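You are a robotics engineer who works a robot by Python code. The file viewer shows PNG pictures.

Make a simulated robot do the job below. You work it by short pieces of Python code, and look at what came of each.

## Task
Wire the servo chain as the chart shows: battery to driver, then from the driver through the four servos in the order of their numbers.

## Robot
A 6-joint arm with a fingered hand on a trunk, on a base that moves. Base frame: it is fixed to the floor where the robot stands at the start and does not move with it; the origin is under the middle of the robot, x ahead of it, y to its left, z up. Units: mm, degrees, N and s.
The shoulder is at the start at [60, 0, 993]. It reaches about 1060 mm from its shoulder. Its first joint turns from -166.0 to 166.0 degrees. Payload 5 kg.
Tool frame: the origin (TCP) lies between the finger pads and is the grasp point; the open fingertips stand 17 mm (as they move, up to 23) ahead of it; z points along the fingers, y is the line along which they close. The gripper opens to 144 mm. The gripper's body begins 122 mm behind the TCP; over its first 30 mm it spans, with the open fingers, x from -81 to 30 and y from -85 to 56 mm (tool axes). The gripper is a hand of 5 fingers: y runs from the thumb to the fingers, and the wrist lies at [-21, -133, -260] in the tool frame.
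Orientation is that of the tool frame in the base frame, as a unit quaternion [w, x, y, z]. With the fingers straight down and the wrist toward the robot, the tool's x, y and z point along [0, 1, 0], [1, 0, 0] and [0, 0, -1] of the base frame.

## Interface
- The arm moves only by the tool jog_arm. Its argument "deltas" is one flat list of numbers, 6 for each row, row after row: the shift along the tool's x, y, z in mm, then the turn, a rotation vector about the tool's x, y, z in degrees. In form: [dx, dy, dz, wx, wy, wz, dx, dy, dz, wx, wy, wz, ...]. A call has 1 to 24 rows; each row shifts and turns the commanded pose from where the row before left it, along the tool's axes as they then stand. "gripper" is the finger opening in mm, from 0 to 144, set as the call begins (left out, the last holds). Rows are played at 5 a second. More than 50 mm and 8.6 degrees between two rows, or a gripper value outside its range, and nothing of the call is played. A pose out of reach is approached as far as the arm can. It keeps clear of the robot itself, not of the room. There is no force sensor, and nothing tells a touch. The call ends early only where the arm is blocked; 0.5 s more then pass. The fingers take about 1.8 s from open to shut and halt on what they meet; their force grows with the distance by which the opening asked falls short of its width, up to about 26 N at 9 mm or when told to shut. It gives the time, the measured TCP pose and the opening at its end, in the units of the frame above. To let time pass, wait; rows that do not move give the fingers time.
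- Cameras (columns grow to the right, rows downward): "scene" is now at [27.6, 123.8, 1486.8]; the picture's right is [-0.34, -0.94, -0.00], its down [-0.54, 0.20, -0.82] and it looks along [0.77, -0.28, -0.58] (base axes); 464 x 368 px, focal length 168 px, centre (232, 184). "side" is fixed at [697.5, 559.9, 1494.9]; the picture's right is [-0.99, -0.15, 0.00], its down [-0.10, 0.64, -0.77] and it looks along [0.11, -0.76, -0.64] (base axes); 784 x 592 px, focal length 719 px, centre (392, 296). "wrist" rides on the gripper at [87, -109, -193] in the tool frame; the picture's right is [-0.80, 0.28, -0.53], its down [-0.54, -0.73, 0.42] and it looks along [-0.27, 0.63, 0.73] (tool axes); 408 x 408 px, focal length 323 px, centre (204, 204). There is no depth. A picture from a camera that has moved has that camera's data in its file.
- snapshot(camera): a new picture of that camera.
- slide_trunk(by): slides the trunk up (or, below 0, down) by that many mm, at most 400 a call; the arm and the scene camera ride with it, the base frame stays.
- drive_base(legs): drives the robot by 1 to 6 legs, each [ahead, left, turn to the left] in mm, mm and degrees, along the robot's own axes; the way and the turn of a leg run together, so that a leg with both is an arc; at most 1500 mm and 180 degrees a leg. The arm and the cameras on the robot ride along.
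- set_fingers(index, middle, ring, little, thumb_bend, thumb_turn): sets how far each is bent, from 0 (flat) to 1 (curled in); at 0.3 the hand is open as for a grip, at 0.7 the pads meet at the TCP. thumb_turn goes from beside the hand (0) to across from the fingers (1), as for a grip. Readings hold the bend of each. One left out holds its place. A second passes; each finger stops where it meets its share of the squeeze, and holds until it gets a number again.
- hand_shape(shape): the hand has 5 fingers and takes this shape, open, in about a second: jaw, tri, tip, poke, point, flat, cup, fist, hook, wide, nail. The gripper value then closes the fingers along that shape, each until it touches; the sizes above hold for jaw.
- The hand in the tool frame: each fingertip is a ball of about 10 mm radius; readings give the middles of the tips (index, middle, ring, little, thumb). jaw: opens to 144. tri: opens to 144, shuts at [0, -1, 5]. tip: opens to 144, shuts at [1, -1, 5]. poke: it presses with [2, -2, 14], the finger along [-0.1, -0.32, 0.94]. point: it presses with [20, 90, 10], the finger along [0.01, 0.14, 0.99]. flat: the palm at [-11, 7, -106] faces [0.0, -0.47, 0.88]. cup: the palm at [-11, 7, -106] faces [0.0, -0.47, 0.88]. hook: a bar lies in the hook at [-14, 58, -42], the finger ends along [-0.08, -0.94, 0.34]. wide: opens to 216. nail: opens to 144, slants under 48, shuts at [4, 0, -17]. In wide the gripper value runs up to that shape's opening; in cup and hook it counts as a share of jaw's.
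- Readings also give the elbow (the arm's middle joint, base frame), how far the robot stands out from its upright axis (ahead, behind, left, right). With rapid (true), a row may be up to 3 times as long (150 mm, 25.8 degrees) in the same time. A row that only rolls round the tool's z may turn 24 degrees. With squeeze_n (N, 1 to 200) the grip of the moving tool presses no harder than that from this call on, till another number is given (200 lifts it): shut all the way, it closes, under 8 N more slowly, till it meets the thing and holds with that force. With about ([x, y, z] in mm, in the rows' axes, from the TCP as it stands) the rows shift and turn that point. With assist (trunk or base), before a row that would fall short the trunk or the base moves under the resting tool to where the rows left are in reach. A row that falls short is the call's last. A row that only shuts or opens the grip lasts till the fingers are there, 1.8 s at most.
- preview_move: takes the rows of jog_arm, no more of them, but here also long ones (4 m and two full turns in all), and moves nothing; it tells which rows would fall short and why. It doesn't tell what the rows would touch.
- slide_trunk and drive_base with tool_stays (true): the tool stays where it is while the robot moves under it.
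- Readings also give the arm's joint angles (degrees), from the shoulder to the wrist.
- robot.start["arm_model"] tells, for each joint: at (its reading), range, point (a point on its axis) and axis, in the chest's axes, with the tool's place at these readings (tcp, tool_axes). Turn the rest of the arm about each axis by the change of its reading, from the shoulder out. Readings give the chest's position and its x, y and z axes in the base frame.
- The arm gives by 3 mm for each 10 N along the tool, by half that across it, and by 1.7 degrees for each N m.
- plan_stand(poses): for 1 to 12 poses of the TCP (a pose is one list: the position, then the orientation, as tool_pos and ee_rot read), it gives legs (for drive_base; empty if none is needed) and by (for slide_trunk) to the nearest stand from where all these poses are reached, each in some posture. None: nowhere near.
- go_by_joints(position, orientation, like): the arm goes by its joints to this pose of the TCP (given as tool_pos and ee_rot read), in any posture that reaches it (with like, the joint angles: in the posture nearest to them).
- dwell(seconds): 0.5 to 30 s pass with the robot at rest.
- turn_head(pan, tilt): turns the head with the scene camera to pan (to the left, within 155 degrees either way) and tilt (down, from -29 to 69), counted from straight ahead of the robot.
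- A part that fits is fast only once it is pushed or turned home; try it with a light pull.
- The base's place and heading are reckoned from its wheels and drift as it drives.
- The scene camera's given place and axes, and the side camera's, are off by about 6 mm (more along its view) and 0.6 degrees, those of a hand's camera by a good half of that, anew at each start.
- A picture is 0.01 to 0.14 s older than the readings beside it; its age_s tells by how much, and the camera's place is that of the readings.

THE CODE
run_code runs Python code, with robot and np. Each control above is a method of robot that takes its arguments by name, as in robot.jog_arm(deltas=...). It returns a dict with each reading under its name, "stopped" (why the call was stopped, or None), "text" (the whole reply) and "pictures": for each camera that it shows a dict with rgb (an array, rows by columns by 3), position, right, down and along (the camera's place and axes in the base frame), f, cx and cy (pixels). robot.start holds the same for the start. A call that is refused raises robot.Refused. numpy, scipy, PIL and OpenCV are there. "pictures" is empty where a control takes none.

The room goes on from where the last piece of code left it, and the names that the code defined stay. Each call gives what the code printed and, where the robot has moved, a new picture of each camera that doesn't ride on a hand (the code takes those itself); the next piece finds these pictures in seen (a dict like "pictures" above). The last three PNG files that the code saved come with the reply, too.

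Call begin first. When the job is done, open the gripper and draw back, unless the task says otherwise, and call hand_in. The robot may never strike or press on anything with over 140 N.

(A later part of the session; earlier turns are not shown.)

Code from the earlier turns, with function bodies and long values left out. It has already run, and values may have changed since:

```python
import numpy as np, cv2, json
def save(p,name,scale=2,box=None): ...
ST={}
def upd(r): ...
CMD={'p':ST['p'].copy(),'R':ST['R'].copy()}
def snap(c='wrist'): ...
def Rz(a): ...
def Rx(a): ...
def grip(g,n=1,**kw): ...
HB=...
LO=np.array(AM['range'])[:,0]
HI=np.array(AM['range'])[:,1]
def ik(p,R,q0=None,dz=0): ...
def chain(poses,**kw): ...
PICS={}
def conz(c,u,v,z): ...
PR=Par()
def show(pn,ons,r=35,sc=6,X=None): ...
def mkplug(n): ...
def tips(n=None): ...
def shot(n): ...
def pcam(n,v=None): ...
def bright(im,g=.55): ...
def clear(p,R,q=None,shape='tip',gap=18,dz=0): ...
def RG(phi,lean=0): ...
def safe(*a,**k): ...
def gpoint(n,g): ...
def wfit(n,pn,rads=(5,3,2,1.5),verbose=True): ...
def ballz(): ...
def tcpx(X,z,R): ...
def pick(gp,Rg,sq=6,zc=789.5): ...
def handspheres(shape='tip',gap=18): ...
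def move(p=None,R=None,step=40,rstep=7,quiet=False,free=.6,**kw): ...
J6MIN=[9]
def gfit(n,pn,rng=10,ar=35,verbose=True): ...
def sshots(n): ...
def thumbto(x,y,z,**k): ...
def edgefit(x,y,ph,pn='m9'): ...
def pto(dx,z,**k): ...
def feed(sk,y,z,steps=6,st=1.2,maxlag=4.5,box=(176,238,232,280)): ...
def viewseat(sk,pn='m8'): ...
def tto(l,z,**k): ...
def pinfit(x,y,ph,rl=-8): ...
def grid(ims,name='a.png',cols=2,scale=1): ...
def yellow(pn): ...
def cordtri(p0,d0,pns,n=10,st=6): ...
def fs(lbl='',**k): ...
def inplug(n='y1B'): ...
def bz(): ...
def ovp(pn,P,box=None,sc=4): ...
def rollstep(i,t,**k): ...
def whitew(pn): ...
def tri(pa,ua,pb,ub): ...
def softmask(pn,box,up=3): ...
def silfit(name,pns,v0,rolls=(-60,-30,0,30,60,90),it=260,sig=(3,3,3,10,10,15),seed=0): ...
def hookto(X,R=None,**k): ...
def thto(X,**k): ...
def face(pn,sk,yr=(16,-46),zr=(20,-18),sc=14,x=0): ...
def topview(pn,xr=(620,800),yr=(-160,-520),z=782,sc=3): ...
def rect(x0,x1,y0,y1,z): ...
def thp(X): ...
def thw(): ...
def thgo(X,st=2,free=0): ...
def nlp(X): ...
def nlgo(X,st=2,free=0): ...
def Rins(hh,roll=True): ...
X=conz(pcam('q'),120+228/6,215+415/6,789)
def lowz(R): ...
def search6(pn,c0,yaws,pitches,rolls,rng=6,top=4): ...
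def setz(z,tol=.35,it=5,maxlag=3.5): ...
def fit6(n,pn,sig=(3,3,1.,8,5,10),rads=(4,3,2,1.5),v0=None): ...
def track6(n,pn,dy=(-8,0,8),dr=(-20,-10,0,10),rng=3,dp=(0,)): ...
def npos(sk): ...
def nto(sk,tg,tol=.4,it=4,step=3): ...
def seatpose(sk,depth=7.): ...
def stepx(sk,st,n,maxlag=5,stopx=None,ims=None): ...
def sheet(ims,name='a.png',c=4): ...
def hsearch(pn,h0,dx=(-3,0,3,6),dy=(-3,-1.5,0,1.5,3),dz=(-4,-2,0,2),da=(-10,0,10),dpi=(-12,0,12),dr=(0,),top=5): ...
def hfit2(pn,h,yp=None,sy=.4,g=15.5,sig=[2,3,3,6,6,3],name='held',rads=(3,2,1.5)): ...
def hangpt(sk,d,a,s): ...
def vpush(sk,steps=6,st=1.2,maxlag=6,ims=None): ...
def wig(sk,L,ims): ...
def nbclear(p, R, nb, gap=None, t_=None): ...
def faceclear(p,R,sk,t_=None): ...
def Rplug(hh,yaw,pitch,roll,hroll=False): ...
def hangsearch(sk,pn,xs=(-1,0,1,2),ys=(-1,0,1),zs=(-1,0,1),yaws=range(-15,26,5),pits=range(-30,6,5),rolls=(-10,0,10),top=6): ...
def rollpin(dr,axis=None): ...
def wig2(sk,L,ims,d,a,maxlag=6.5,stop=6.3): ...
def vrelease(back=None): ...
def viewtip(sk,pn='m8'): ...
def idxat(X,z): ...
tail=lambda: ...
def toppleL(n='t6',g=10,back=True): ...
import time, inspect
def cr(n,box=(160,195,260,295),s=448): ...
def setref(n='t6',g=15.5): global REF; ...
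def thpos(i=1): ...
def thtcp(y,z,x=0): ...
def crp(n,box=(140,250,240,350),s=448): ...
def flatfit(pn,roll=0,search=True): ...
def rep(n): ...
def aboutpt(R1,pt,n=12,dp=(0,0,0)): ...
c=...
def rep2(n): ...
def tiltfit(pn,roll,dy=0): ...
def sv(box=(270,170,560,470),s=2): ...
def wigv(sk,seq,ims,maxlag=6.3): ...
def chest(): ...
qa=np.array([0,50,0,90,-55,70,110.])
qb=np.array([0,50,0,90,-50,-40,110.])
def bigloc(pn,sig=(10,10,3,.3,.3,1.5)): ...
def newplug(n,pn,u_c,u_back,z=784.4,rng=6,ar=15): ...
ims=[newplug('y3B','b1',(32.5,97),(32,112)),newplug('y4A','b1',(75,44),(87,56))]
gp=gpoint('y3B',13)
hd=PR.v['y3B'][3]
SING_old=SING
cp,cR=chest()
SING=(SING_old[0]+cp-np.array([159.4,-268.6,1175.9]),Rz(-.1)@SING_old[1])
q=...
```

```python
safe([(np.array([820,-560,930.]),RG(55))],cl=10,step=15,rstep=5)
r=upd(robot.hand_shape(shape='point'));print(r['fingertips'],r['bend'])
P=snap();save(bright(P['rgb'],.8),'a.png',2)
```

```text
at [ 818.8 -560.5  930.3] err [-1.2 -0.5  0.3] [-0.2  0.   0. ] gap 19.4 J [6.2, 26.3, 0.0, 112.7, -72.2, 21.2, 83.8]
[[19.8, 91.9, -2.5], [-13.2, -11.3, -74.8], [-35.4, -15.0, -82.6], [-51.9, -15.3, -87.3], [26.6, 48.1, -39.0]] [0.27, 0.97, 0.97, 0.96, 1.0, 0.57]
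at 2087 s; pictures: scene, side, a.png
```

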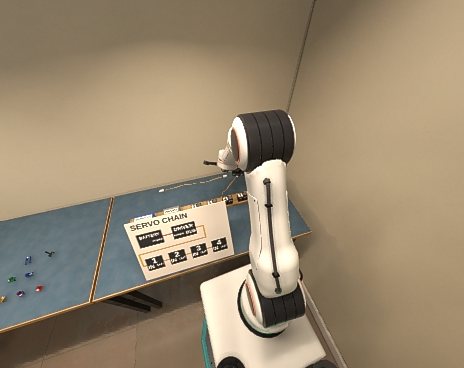

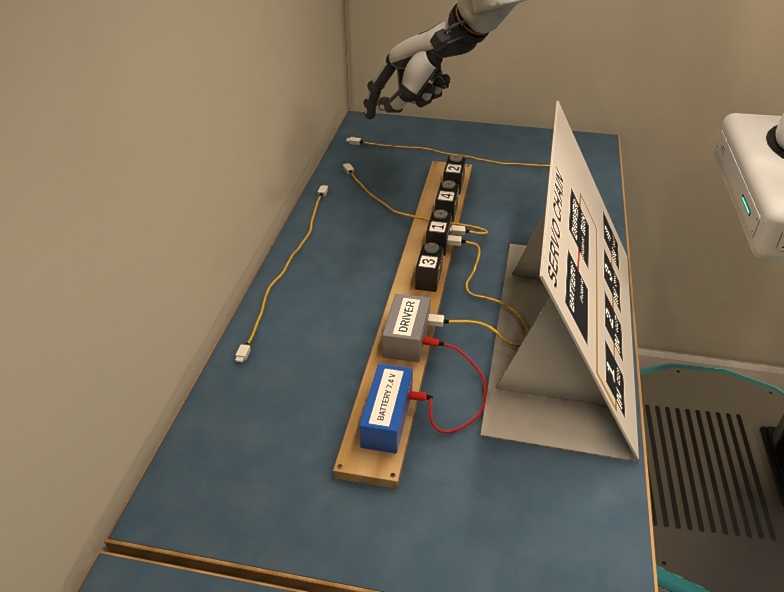

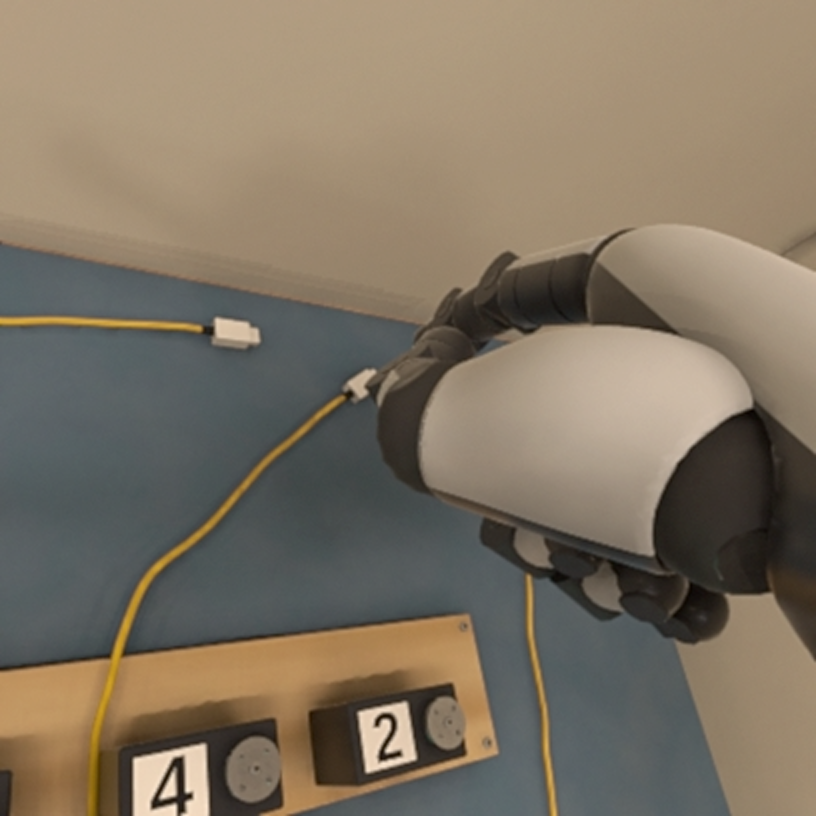

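```python
_hs2=handspheres
def handspheres(shape='tip',gap=18):
    if shape=='point': return np.array(HB+[(20,92,-2.5,10.5),(18,88,-27,11),(15,80,-55,12),(27,48,-39,11),(28,15,-32,14),(20,-20,-45,16)],float)
    return _hs2(shape,gap)
IDX=np.array([19.8,91.9,-2.5])
def idxtcp(X,z,R): return np.array([X[0],X[1],z])-R@IDX
def idxw(): return ST['p']+ST['R']@tips()[0]
R=RG(55);lf=Rz(hd)@[0,1,0];X0=gpoint('y3B',14)+lf*21
SB=(300,100,420,220)
safe([(idxtcp(X0,830,R),R)],cl=8,step=15,rstep=4);print(idxw())
move(idxtcp(X0,802,R),R,step=6,quiet=True,free=.5);move(idxtcp(X0,794.3,R),R,step=2.5,quiet=True,free=0);print(idxw(),CMD['p']-ST['p'])
ims=[sv(SB,4)]
for a,d in ((-149,12),(-152,12),(-160,14),(-168,14),(-175,12)):
    move(CMD['p']+Rz(a)@[d,0,0],step=3,quiet=True,free=0);ims.append(sv(SB,4))
print(idxw());sheet(ims,'a.png',3)
```

```text
at [ 892.1 -606.8  827.3] err [ 1.5 -0.8 -0.2] [-0.2 -0.1 -0.1] gap 0.1 J [9.8, 46.9, 0.0, 95.2, -81.5, 17.6, 92.5]
[ 976.  -641.4  827.7]
[ 974.7 -639.7  791.7] [-0.2 -0.8  0. ]
[ 914.3 -661.   791. ]
at 2100 s; pictures: scene, side, a.png
```

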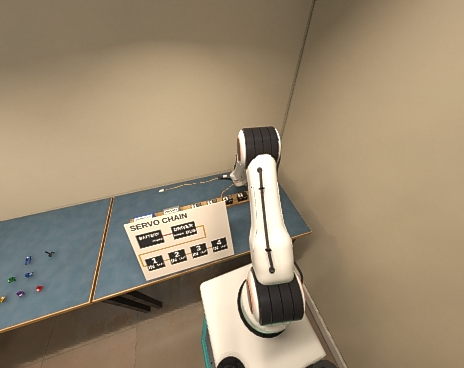

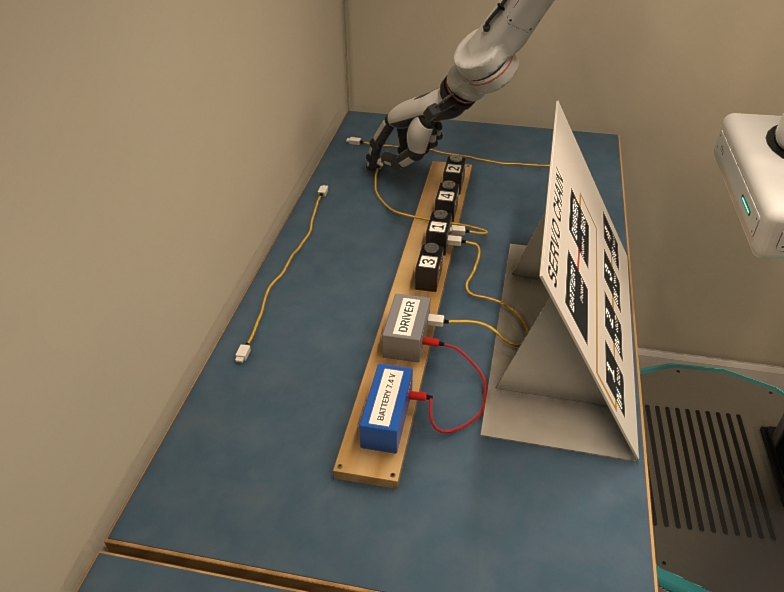

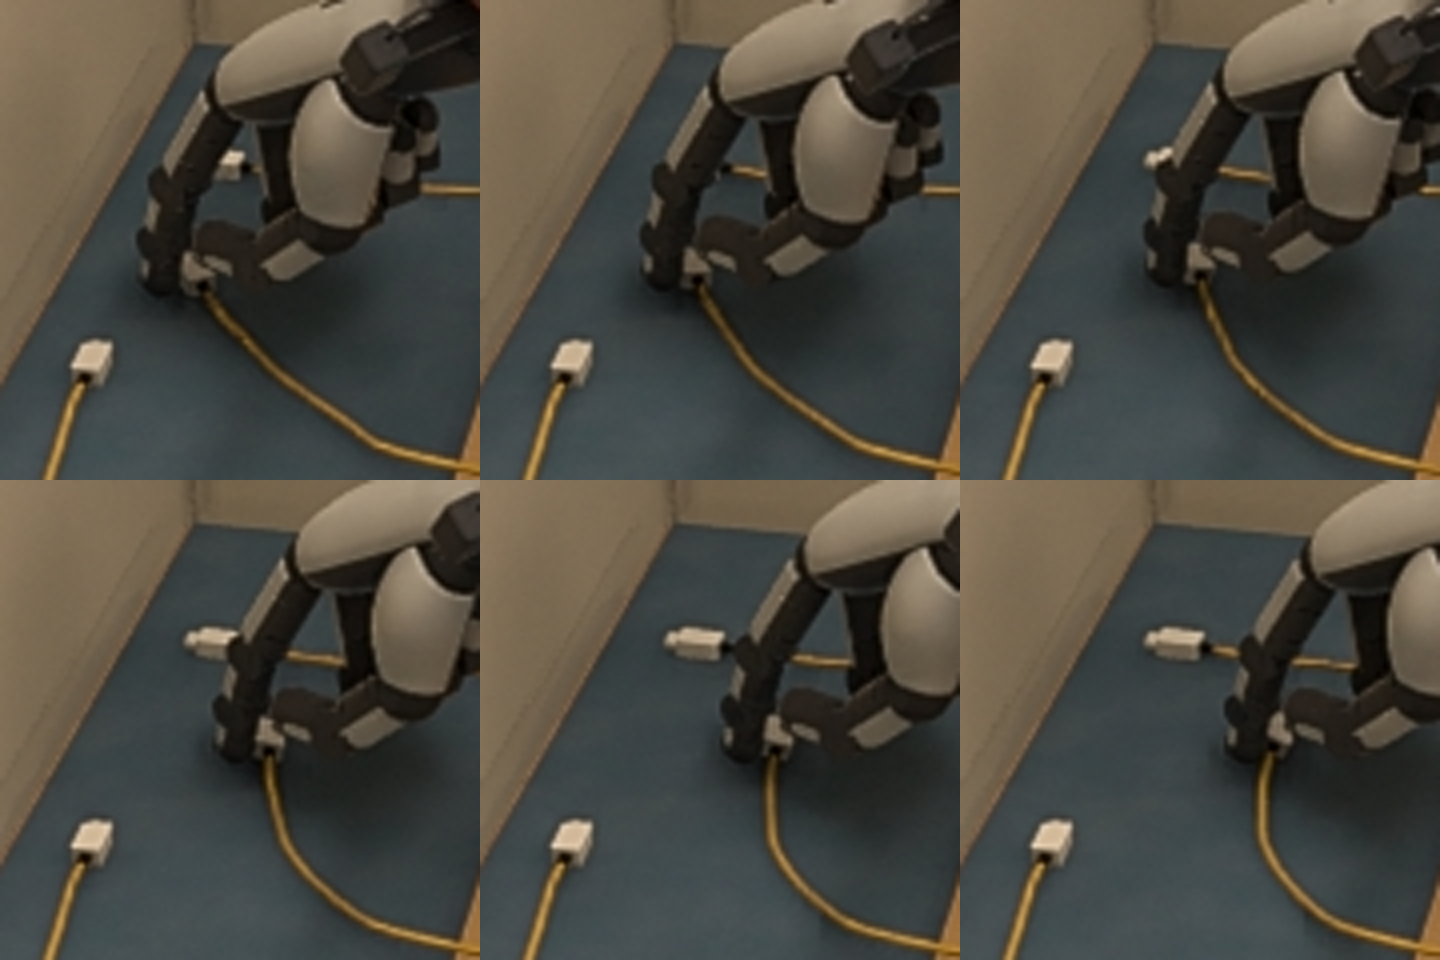

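```python
move(CMD['p']+[8,0,0],step=2,quiet=True,free=0);ims=[sv(SB,4)]
move(CMD['p']+[6,0,14],step=3,quiet=True,free=.5);ims.append(sv(SB,4))
safe([(CMD['p']+[10,0,85],RG(55))],cl=8,step=15)
upd(robot.hand_shape(shape='nail'));grip(25,n=4,squeeze_n=6);ims.append(sv(SB,4))
safe([(tcpx([900,-680],860,RG(60)),RG(60))],cl=8,step=15,rstep=4)
shot('w0');save(bright(PICS['w0']['rgb'],.8),'b.png',2);sheet(ims,'a.png',3)
```

```text
at [ 855.7 -627.2  890.2] err [ 0.8 -1.6 -1. ] [0.3 0.  0.2] gap 0.1 J [12.9, 36.1, 0.0, 103.3, -70.5, 15.9, 79.5]
at [ 899.6 -684.2  843.6] err [ 0.5 -0.7  1. ] [0.1 0.2 0. ] gap 25.8 J [18.3, 48.0, 0.0, 89.9, -52.7, 10.2, 56.3]
at 2110 s; pictures: scene, side, b.png, a.png
```

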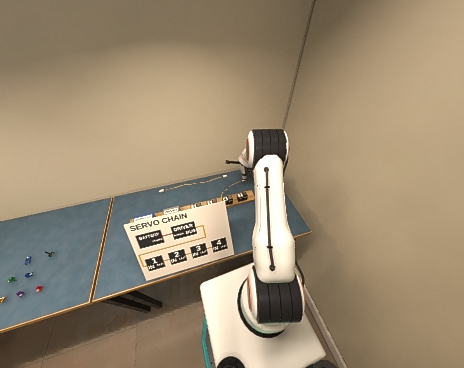

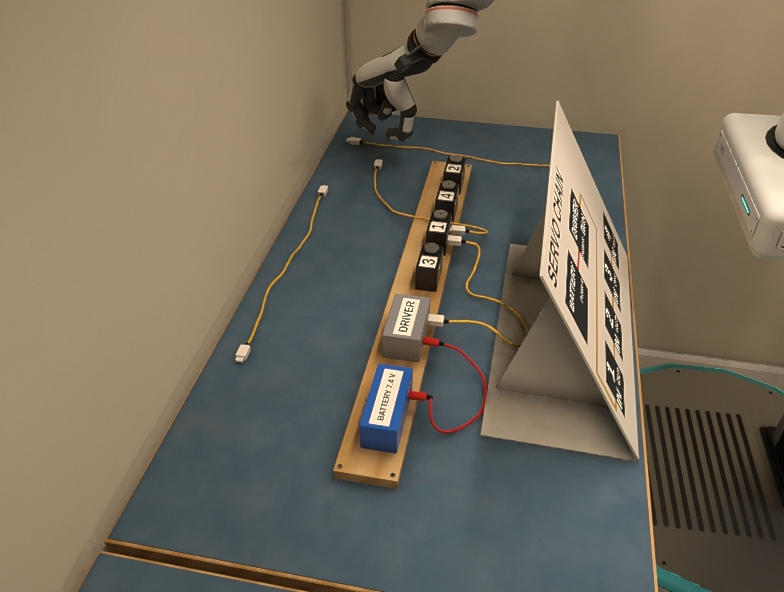

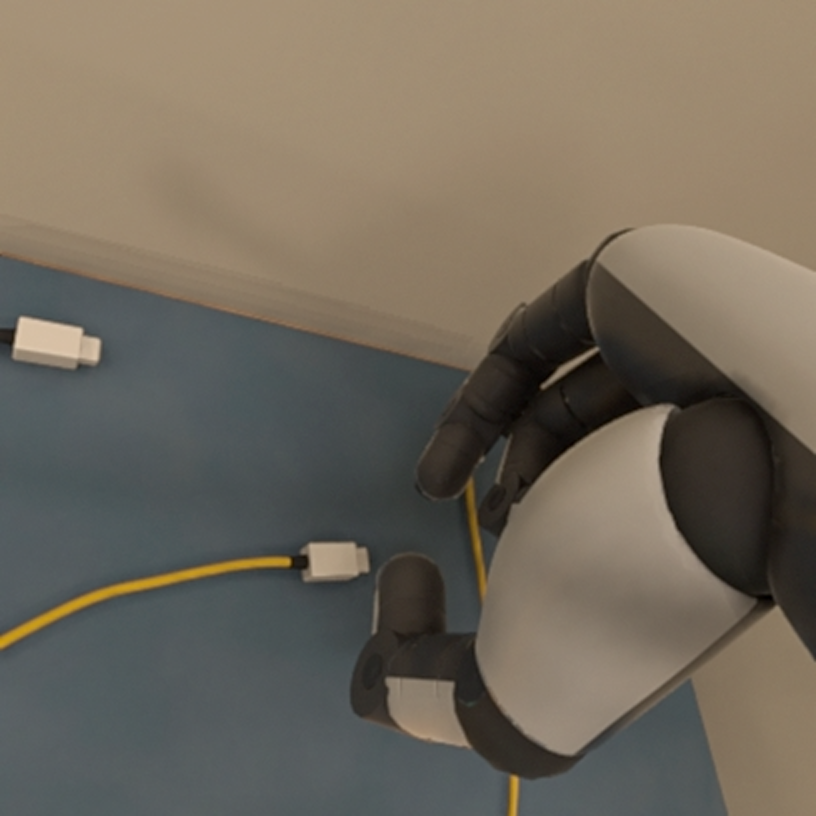

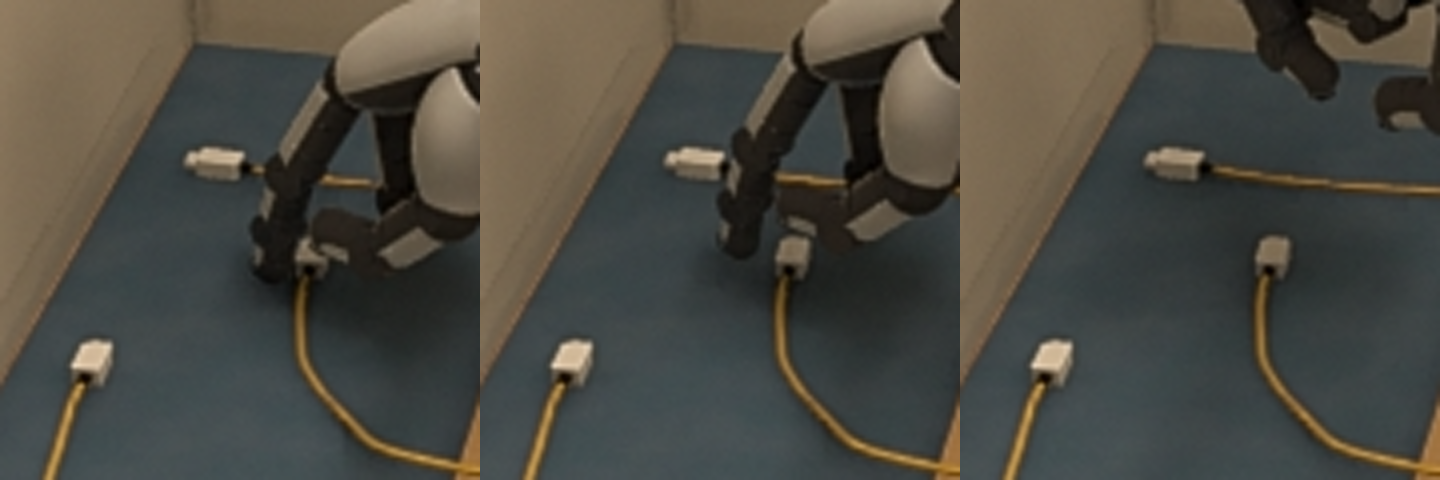

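```python
im=newplug('y3B','w0',(165,281),(149,281));sheet([im],'a.png',1)
print(LO,HI)
hd=PR.v['y3B'][3];gp=gpoint('y3B',12)
for ro in (0,3,6):
    R=RG(hd+180)@Rx(ro);print(ro,chain([(tcpx(gp,840,RG(62)@Rx(5)),RG(62)@Rx(5)),(tcpx(gp,815,RG(hd+180)@Rx(5)),RG(hd+180)@Rx(5)),(tcpx(gp,791,R),R)]))
```

```text
search [ 908.9 -690.   784.4  -91.     0.     0. ] 554.0
  y3B @ w0 [ 908.2 -689.8  784.4  -89.7   -0.     0. ]
[-164.  -84.    0.    2. -164. -164. -172.] [164. 118.   0. 147. 164. 164. 172.]
0 [({'chart': 177, 'dev': 75, 'table': 48, 'wall': 48, 'rwall': 132, 'jump': 32, 'err': np.float64(0.0), 'j6': 16}, array([ 18.5,  52.8,   0. ,  82.5, -24.6,  16. ,  23.8])), ({'chart': 181, 'dev': 70, 'table': 23, 'wall': 42, 'rwall': 133, 'jump': 22, 'err': np.float64(0.0), 'j6': 14}, array([ 23.3,  58.1,   0. ,  76.5,  33.5,  23. , -64. ])), ({'chart': 183, 'dev': 62, 'table': 1, 'wall': 45, 'rwall': 141, 'jump': 30, 'err': np.float64(0.0), 'j6': 18}, array([ 24.1,  59.5,   0. ,  80. ,  63.5,  18.2, -92. ]))]
3 [({'chart': 177, 'dev': 75, 'table': 48, 'wall': 48, 'rwall': 132, 'jump': 32, 'err': np.float64(0.0), 'j6': 16}, array([ 18.5,  52.8,   0. ,  82.5, -24.6,  16. ,  23.8])), ({'chart': 181, 'dev': 70, 'table': 23, 'wall': 42, 'rwall': 133, 'jump': 22, 'err': np.float64(0.0), 'j6': 14}, array([ 23.3,  58.1,   0. ,  76.5,  33.5,  23. , -64. ])), ({'chart': 184, 'dev': 65, 'table': -1, 'wall': 43, 'rwall': 141, 'jump': 13, 'err': np.float64(0.0), 'j6': 20}, array([ 23.6,  60.3,   0. ,  77.2,  46.4,  19.8, -75.6]))]
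6 [({'chart': 177, 'dev': 75, 'table': 48, 'wall': 48, 'rwall': 132, 'jump': 32, 'err': np.float64(0.0), 'j6': 16}, array([ 18.5,  52.8,   0. ,  82.5, -24.6,  16. ,  23.8])), ({'chart': 181, 'dev': 70, 'table': 23, 'wall': 42, 'rwall': 133, 'jump': 22, 'err': np.float64(0.0), 'j6': 14}, array([ 23.3,  58.1,   0. ,  76.5,  33.5,  23. , -64. ])), ({'chart': 185, 'dev': 68, 'table': -2, 'wall': 41, 'rwall': 142, 'jump': 3, 'err': np.float64(0.0), 'j6': 23}, array([ 23.1,  61.2,   0. ,  74.2,  32.3,  22.8, -62.8]))]
at 2110 s; pictures: a.png
```

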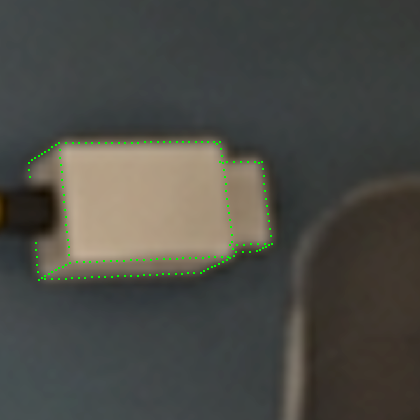

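```python
gp=gpoint('y3B',12);R1=RG(62)@Rx(6);R2=RG(hd+180)@Rx(6);R3=RG(hd+180)
move(tcpx(gp,840,R1),R1,step=8,rstep=1.2,quiet=True);move(tcpx(gp,820,R2),R2,step=8,rstep=2,quiet=True)
move(tcpx(gp+Rz(hd)@[8,0,0],808,R3),R3,step=5,rstep=1.2)
shot('w1');wfit('y3B','w1');Rg=RG(PR.v['y3B'][3]+180);ims=[bright(show('w1',['y3B'],28,7),.8)]
pick(gpoint('y3B',12),Rg,sq=6,zc=788.5)
move(CMD['p']+[0,0,12],step=4,quiet=True,free=0);shot('g1');ims.append(crp('g1',(160,220,260,320),392))
sheet(ims,'a.png',2)
```

```text
at [ 909.2 -689.7  791. ] err [ 0.  -0.4  0.4] [-0.1  0.2  0. ] gap 25.8 J [24.7, 57.7, 0.0, 80.2, 57.5, 19.5, -87.2]
  y3B @ w1 [ 907.6 -690.8  784.4  -89.5   -0.     0. ]
ball z 791.5 791.6 gap 11.9 [[5.2, 15.7, -17.4], [2.7, -16.3, -17.9]]
at 2123 s; pictures: scene, side, a.png
```

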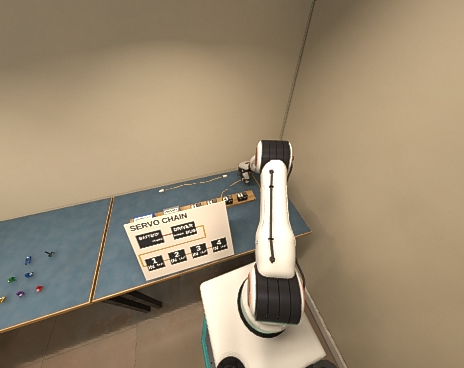

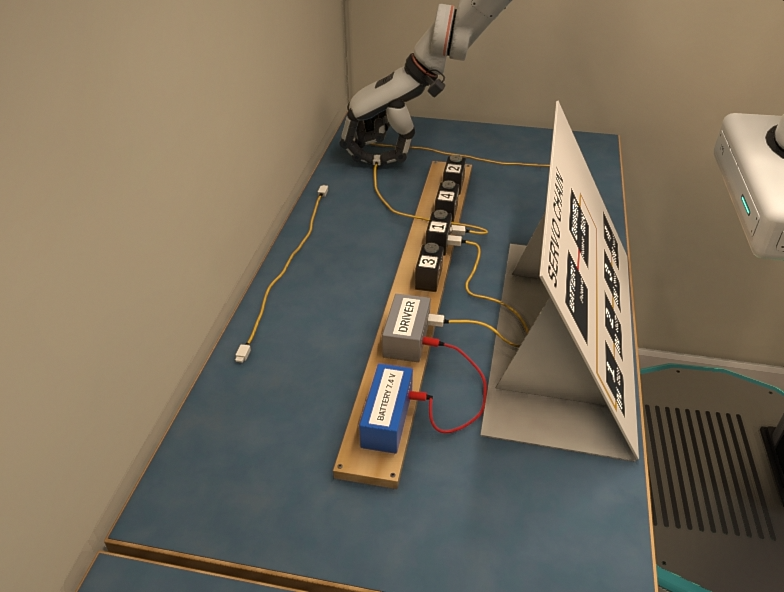

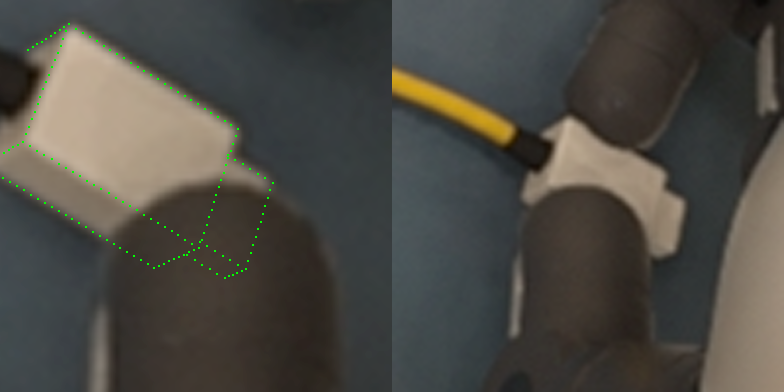

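```python
grip(0,n=2,squeeze_n=8)
def PP(x,y,z,yaw,lean=0,ro=0): R=RG(yaw,lean)@Rx(ro);return (tcpx([x,y],z,R),R)
path=[PP(895,-665,870,108),PP(850,-620,960,138),PP(770,-605,1005,160),PP(680,-610,960,172),PP(632,-615,880,175)]
for m,q in chain(path): print(m,np.round(q))
B3=(320,60,600,300);ims=[]
for P_ in path[:3]:
    safe([P_],cl=10,step=12,rstep=3);ims.append(sv(B3))
sheet(ims,'a.png',3)
```

```text
{'chart': 198, 'dev': 66, 'table': 33, 'wall': 51, 'rwall': 115, 'jump': 6, 'err': np.float64(0.0), 'j6': 24} [ 26.  52.   0.  80.  45.  36. -98.]
{'chart': 196, 'dev': 80, 'table': 98, 'wall': 62, 'rwall': 108, 'jump': 6, 'err': np.float64(0.0), 'j6': 42} [  27.   44.    0.   79.   28.   64. -119.]
{'chart': 194, 'dev': 122, 'table': 181, 'wall': 106, 'rwall': 104, 'jump': 5, 'err': np.float64(0.0), 'j6': 69} [  28.   37.    0.   86.   16.   82. -140.]
{'chart': 122, 'dev': 117, 'table': 170, 'wall': 187, 'rwall': 94, 'jump': 4, 'err': np.float64(0.0), 'j6': 82} [  32.   34.    0.   98.   12.   82. -157.]
{'chart': 121, 'dev': 78, 'table': 90, 'wall': 275, 'rwall': 87, 'jump': 2, 'err': np.float64(0.0), 'j6': 74} [  34.   39.    0.  104.   15.   74. -165.]
at [ 896.  -668.   853.4] err [-1.   0.   0.8] [-0.3  0.  -0. ] gap 10.3 J [26.2, 51.8, 0.0, 80.5, 45.1, 36.1, -97.4]
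at [ 854.5 -622.5  942.7] err [ 1.2 -0.9  0.1] [0.1 0.1 0.1] gap 10.3 J [26.6, 44.6, 0.0, 79.3, 27.9, 64.4, -119.0]
at [ 772.6 -604.9  989.4] err [-1.   0.4  1.8] [-0.  -0.1  0.1] gap 9.4 J [28.3, 36.6, 0.0, 85.7, 16.1, 82.1, -140.6]
at 2130 s; pictures: scene, side, a.png
```

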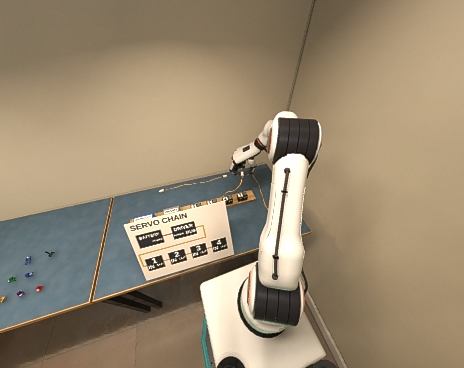

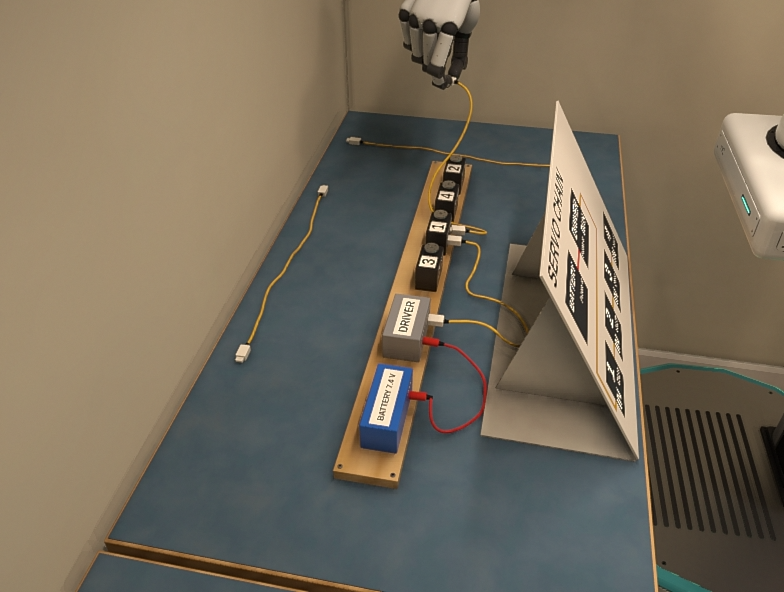

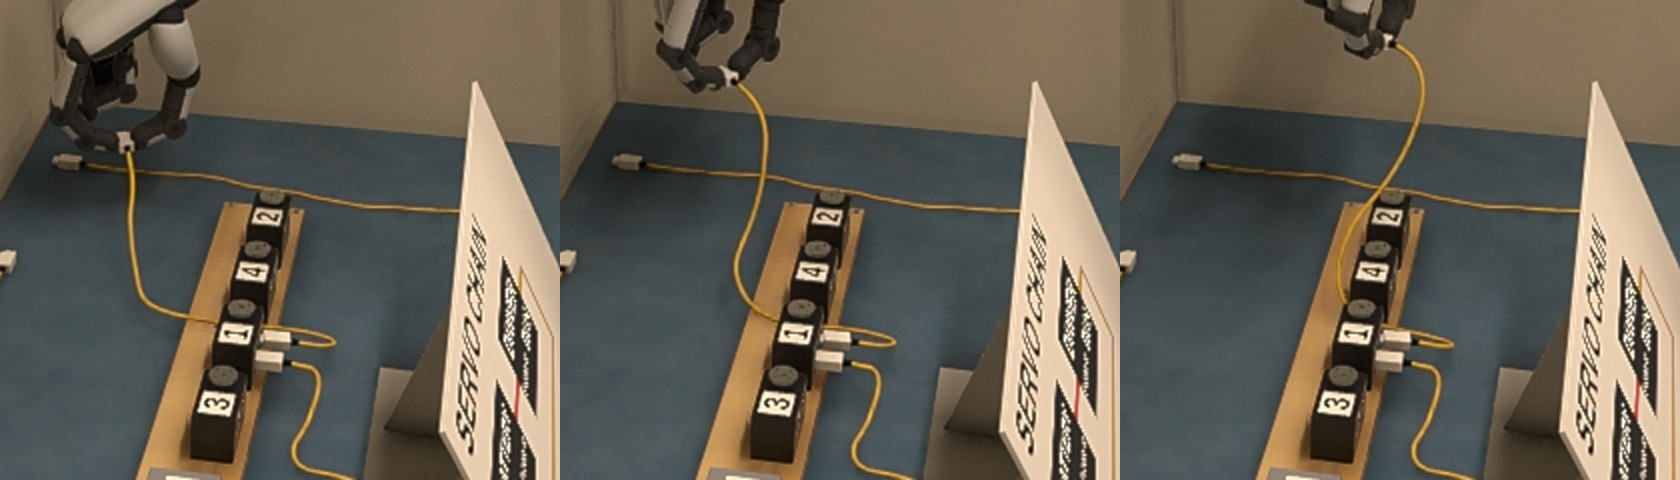

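```python
ims=[];B4=(340,0,620,300)
for P_ in [PP(730,-560,1070,168),PP(660,-570,1075,172),PP(620,-610,1030,175)]:
    safe([P_],cl=12,step=12,rstep=3);ims.append(sv(B4))
sheet(ims,'a.png',3);shot('g2');save(bright(PICS['g2']['rgb'],.8),'b.png',2)
```

```text
at [ 734.8 -559.6 1052.2] err [ 1.2  0.1 -0.4] [ 0.   0.1 -0.2] gap 9.3 J [25.3, 26.6, 0.0, 91.8, 10.8, 89.5, -144.1]
at [ 662.2 -568.1 1058. ] err [-1.4  1.4  0.4] [ 0.5 -0.4 -0.1] gap 9.5 J [29.5, 18.9, 0.0, 102.5, 8.3, 91.9, -153.0]
at [ 623.7 -611.2 1012.6] err [ 0.1 -1.9  0. ] [-0.3  0.4 -0. ] gap 9.9 J [34.7, 21.6, 0.0, 105.5, 5.3, 90.5, -161.1]
at 2135 s; pictures: scene, side, a.png, b.png
```

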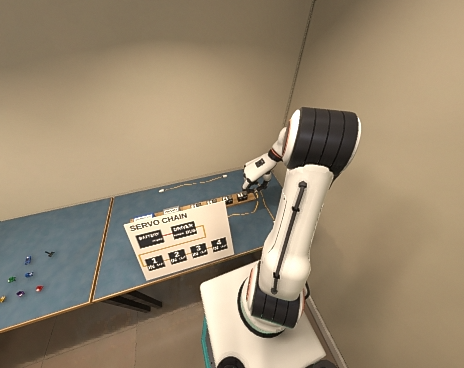

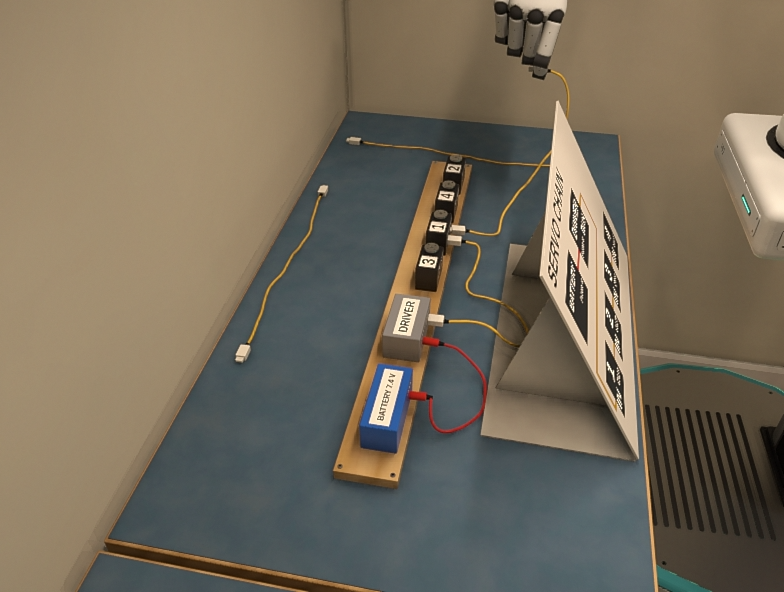

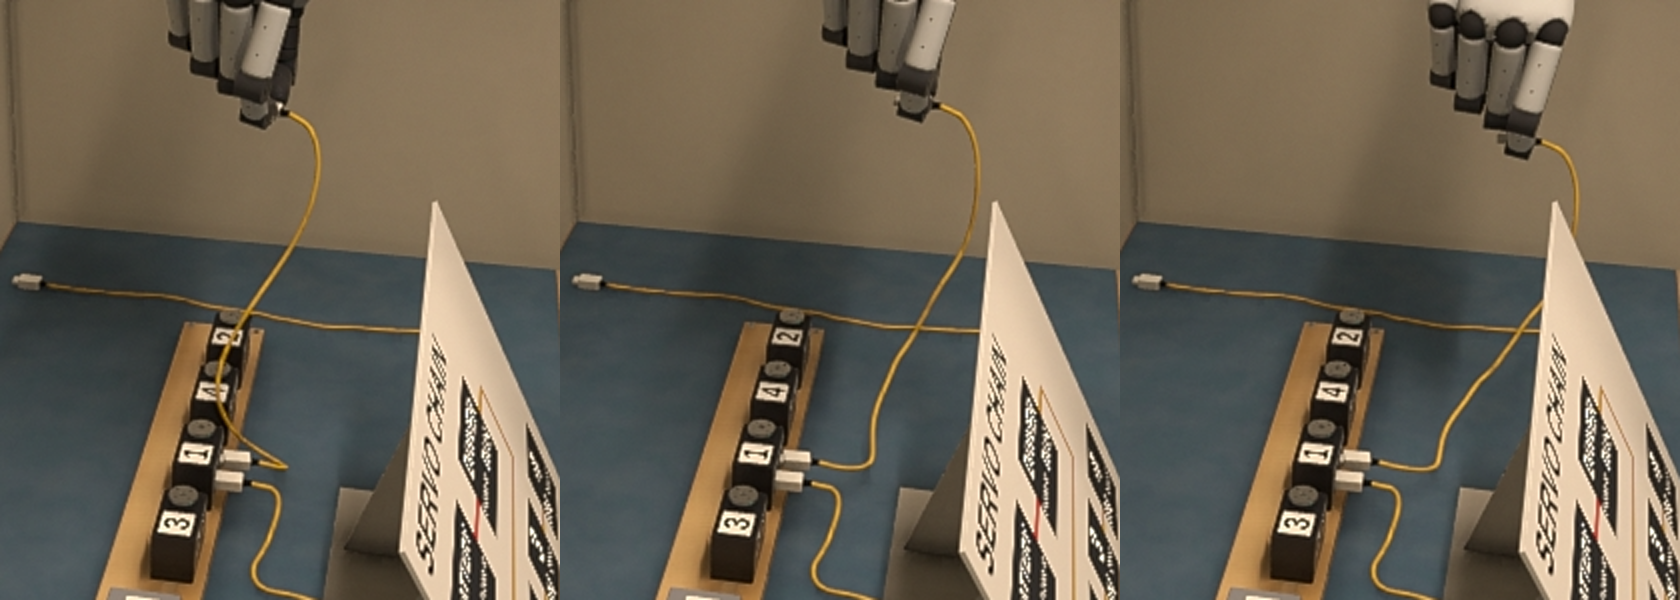

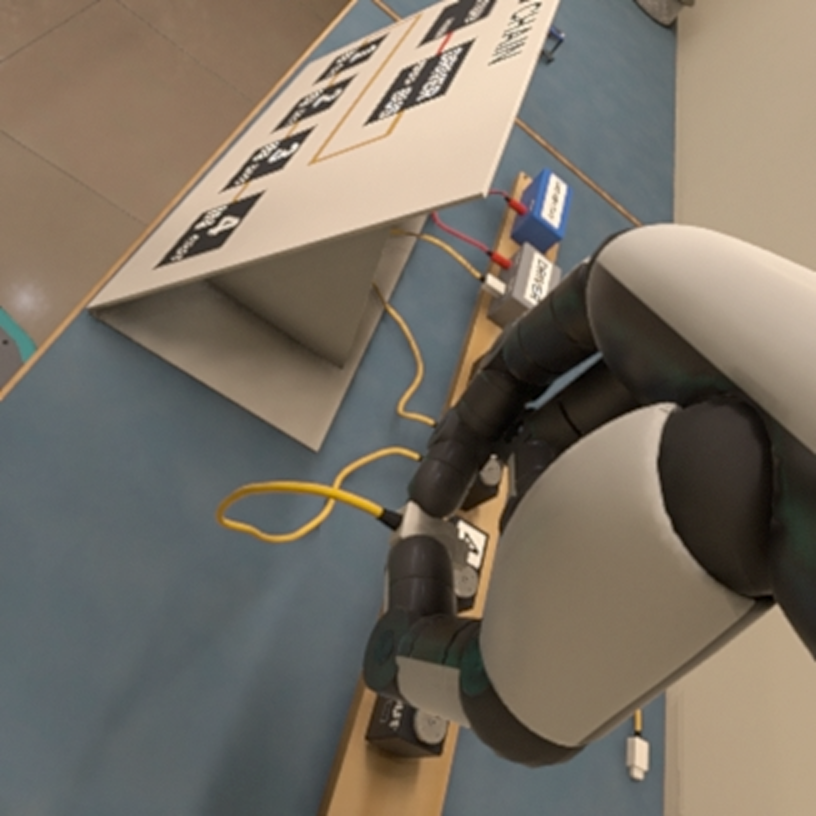

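```python
ims=[]
for P_ in [PP(595,-625,950,172),PP(600,-625,870,170),PP(630,-622,812,170)]:
    safe([P_],cl=10,step=8,rstep=3);shot('g2');ims.append(cv2.resize(bright(PICS['g2']['rgb'],.8),(612,612),interpolation=cv2.INTER_CUBIC))
sheet(ims,'a.png',3)
```

```text
at [ 599.  -625.6  931.2] err [ 0.4 -1.1 -1.4] [ 0.1 -0.2  0.4] gap 9.4 J [38.4, 27.4, 0.0, 110.7, 11.7, 79.4, -164.5]
at [ 604.5 -623.5  852.7] err [0.9 1.1 0.1] [ 0.2  0.1 -0.2] gap 9.1 J [38.4, 36.9, 0.0, 109.8, 18.7, 69.9, -165.2]
at [ 633.6 -622.5  794.5] err [-0.  -0.9 -0.1] [-0.3  0.  -0.2] gap 9.8 J [36.0, 46.2, 0.0, 103.7, 22.6, 65.4, -164.9]
at 2143 s; pictures: scene, side, a.png
```

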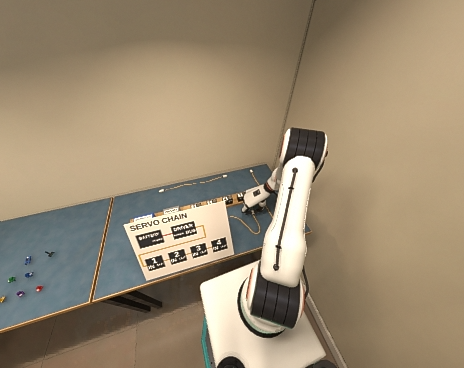

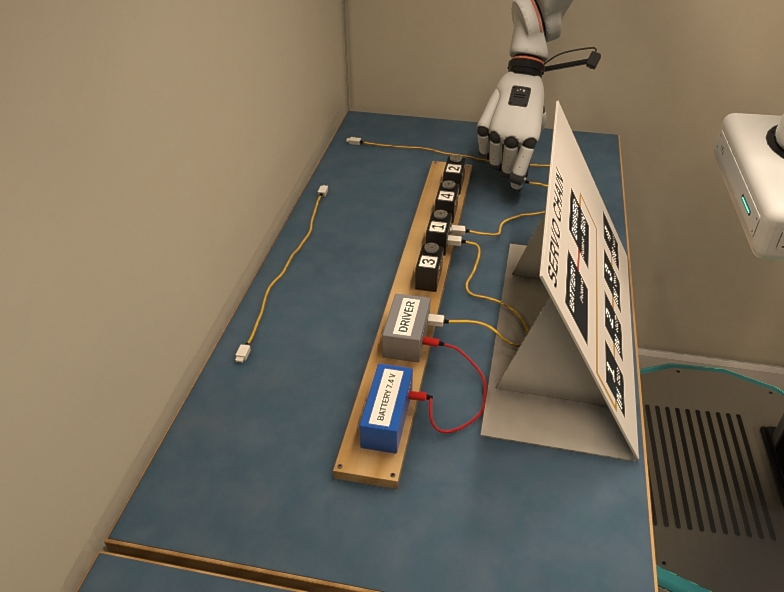

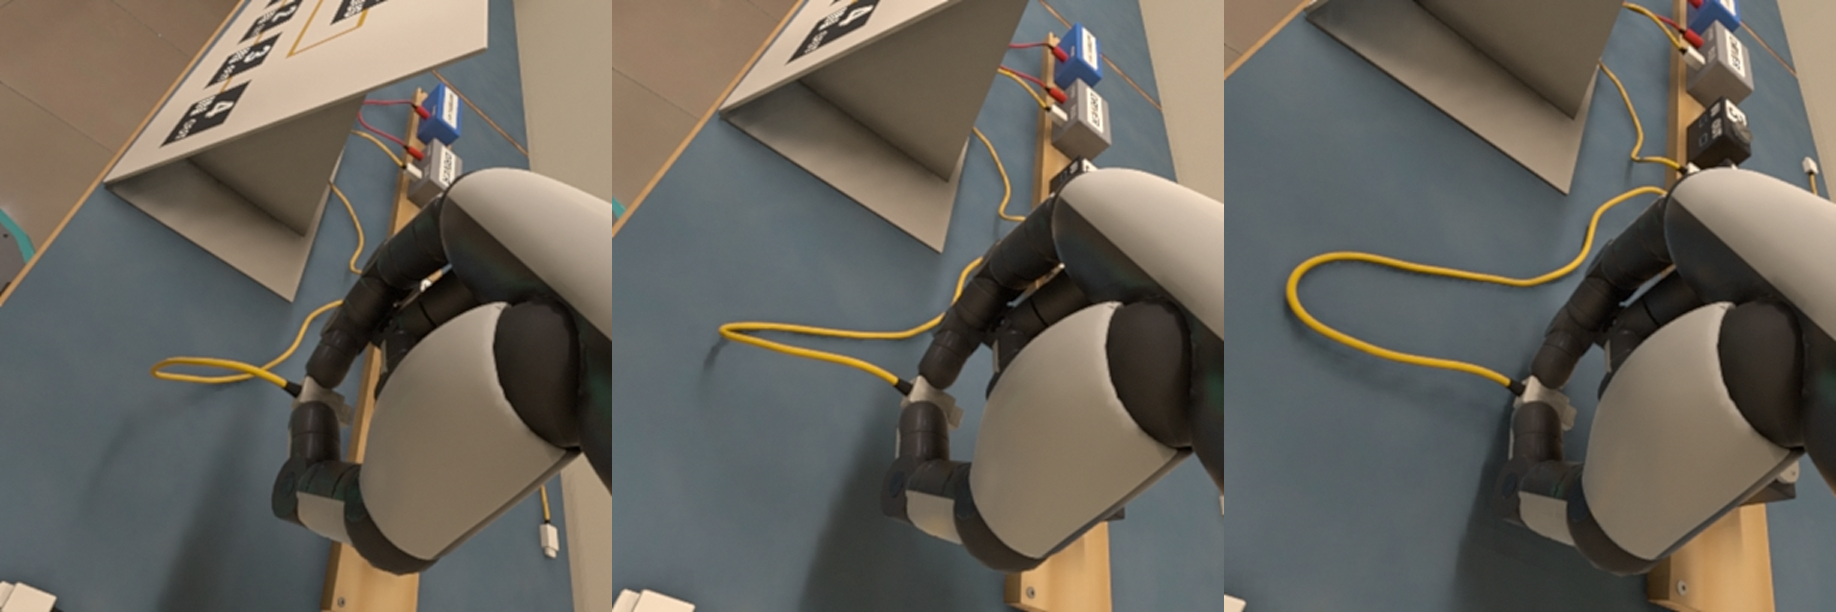

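```python
safe([PP(646,-622,798,170)],cl=3,step=4,rstep=3)
move(CMD['p']+[0,0,790.3-ballz()],step=2.5,quiet=True,free=0);print(ballz());grip(0,n=5)
grip(25,n=4);move(CMD['p']+[0,0,16],step=5,quiet=True);move(CMD['p']+[8,0,0],step=5,quiet=True)
shot('g4');save(bright(PICS['g4']['rgb'],.8),'b.png',2)
PR.add('y3B',[658,-624,784.4,-10,0,0],[6,6,.01,15,.01,.01]);mkplug('y3B');gfit('y3B','g4',6,15);sheet([bright(show('g4',['y3B'],30,7),.8)],'a.png',1)
```

```text
{'chart': 156, 'dev': 2, 'table': 8, 'wall': 295, 'rwall': 80, 'jump': 4, 'err': np.float64(0.0), 'j6': 66} [  35.1   49.6    0.    99.9   23.    65.8 -164.5]
NOT MOVED
Traceback (most recent call last):
  File "code420", line 1, in <module>
    safe([PP(646,-622,798,170)],cl=3,step=4,rstep=3)
    ~~~~^^^^^^^^^^^^^^^^^^^^^^^^^^^^^^^^^^^^^^^^^^^^
  File "code78", line 4, in safe
    if not _safe(*a,**k): raise Halt('safe')
                          ^^^^^^^^^^^^^^^^^^
Halt: safe
at 2143 s; pictures: none, as the robot has not moved
```

```python
safe([PP(634,-622,798,170)],cl=3,step=4,rstep=3)
move(CMD['p']+[0,0,790.3-ballz()],step=2.5,quiet=True,free=0);print(ballz());grip(0,n=5)
grip(25,n=4);move(CMD['p']+[0,0,16],step=5,quiet=True);move(CMD['p']+[5,0,0],step=5,quiet=True)
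shot('g4');save(bright(PICS['g4']['rgb'],.8),'b.png',2)
PR.add('y3B',[646,-624,784.4,-10,0,0],[6,6,.01,15,.01,.01]);mkplug('y3B');gfit('y3B','g4',6,15);sheet([bright(show('g4',['y3B'],30,7),.8)],'a.png',1)
```

```text
at [ 637.9 -621.8  779.4] err [ 0.3 -0.2 -1.2] [ 0.1 -0.1 -0.1] gap 9.8 J [35.9, 48.7, 0.0, 102.0, 23.5, 65.1, -165.6]
792.0841502753148
  search [ 647.1 -621.2  784.4    3.     0.     0. ] 512.0
  y3B @ g4 [ 646.4 -620.   784.4    9.6    0.    -0. ]
at 2150 s; pictures: scene, side, b.png, a.png
```

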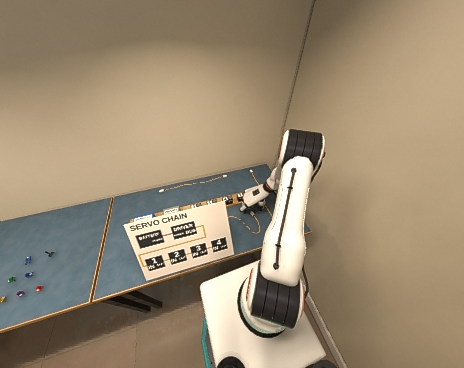

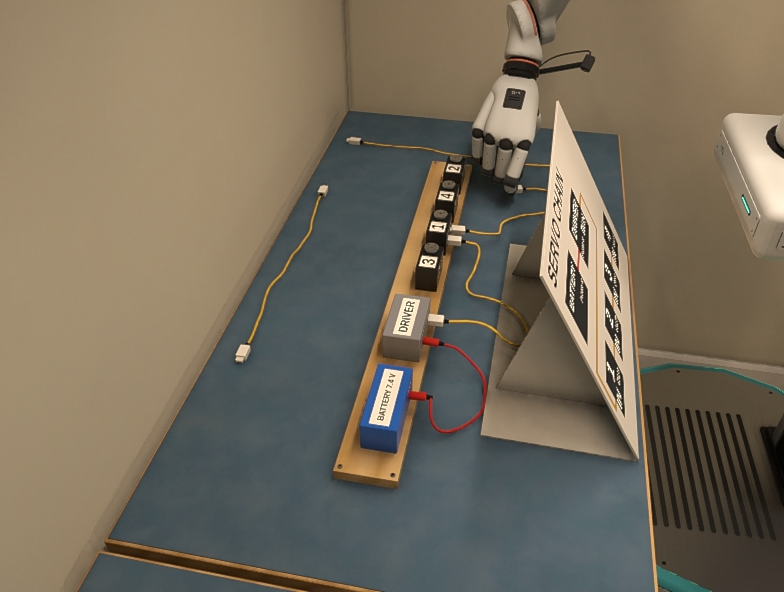

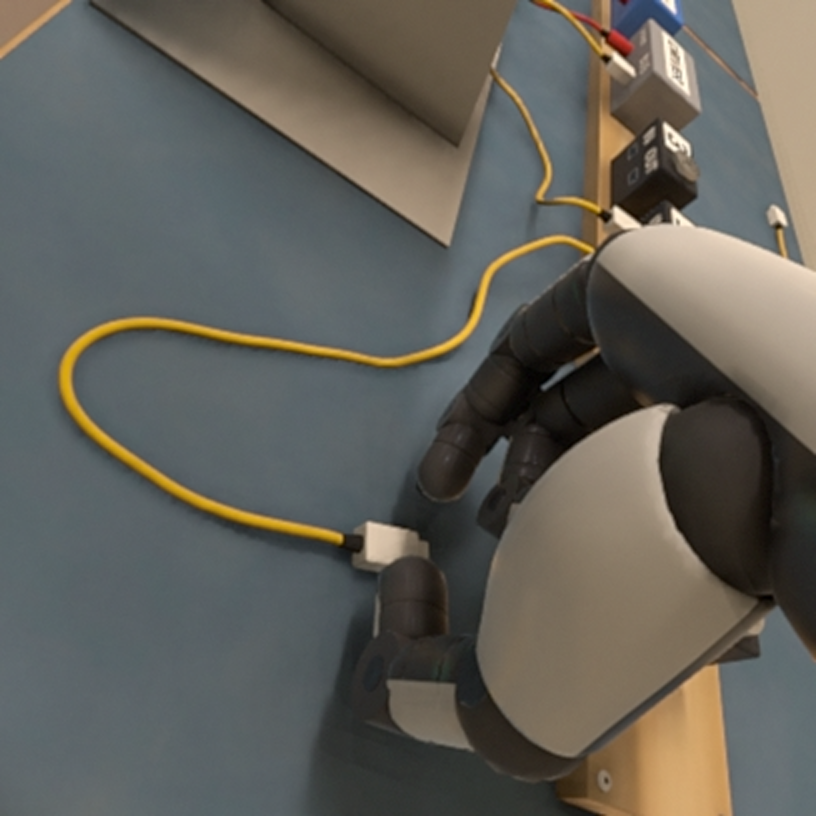

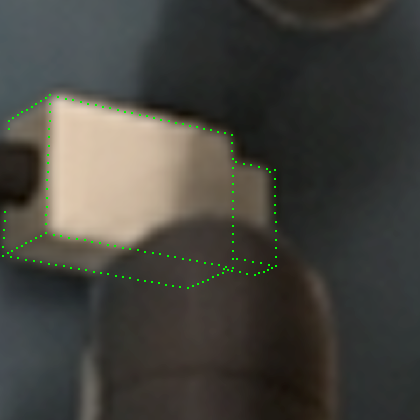

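```python
hd=PR.v['y3B'][3];gp=gpoint('y3B',15.5)
for dy in (0,-8,-14):
    R=RG(hd+dy);p=tcpx(gp,791,R);q,e=ik(p,R,qa);print(dy,np.round(q),clear(p,R,q,'nail',25))
path=[PP(630,-622,900,168),PP(760,-620,930,130,0,6),PP(790,-620,930,95,0,8),PP(790,-620,930,70,0,9),PP(770,-625,930,45,0,6),PP(700,-640,900,8,0,0),PP(gp[0]-6,gp[1]-5,840,hd-4)]
for m,q in chain(path,rstep=3): print(m,np.round(q))
```

```text
0 [   7.   39.    0.  129. -101.   41.  149.] {'chart': 1, 'dev': 81, 'table': 1, 'wall': 311, 'rwall': 195}
-8 [  6.  40.   0. 126. -90.  43. 145.] {'chart': -8, 'dev': 84, 'table': 1, 'wall': 293, 'rwall': 194}
-14 [  6.  41.   0. 124. -84.  46. 143.] {'chart': -9, 'dev': 82, 'table': 1, 'wall': 281, 'rwall': 194}
{'chart': 127, 'dev': 30, 'table': 40, 'wall': 304, 'rwall': 79, 'jump': 3, 'err': np.float64(0.0), 'j6': 68} [  36.   35.    0.  107.   18.   73. -161.]
{'chart': 130, 'dev': 63, 'table': 112, 'wall': 174, 'rwall': 81, 'jump': 4, 'err': np.float64(0.0), 'j6': 49} [  28.   34.    0.  100.   32.   49. -115.]
{'chart': 125, 'dev': 72, 'table': 136, 'wall': 162, 'rwall': 136, 'jump': 6, 'err': np.float64(0.0), 'j6': 25} [ 23.  31.   0. 105.  31.  25. -67.]
{'chart': 125, 'dev': 79, 'table': 136, 'wall': 161, 'rwall': 184, 'jump': 9, 'err': np.float64(0.0), 'j6': 17} [ 19.  29.   0. 108.  -6.  17.  -1.]
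{'chart': 140, 'dev': 73, 'table': 136, 'wall': 167, 'rwall': 176, 'jump': 10, 'err': np.float64(0.0), 'j6': 16} [ 14.  26.   0. 114. -57.  22.  71.]
{'chart': 73, 'dev': 57, 'table': 110, 'wall': 207, 'rwall': 176, 'jump': 6, 'err': np.float64(0.0), 'j6': 24} [  8.  28.   0. 120. -76.  46. 115.]
{'chart': 16, 'dev': 58, 'table': 50, 'wall': 256, 'rwall': 183, 'jump': 6, 'err': np.float64(0.0), 'j6': 43} [  8.  31.   0. 131. -89.  43. 138.]
at 2150 s; pictures: none, as the robot has not moved
```

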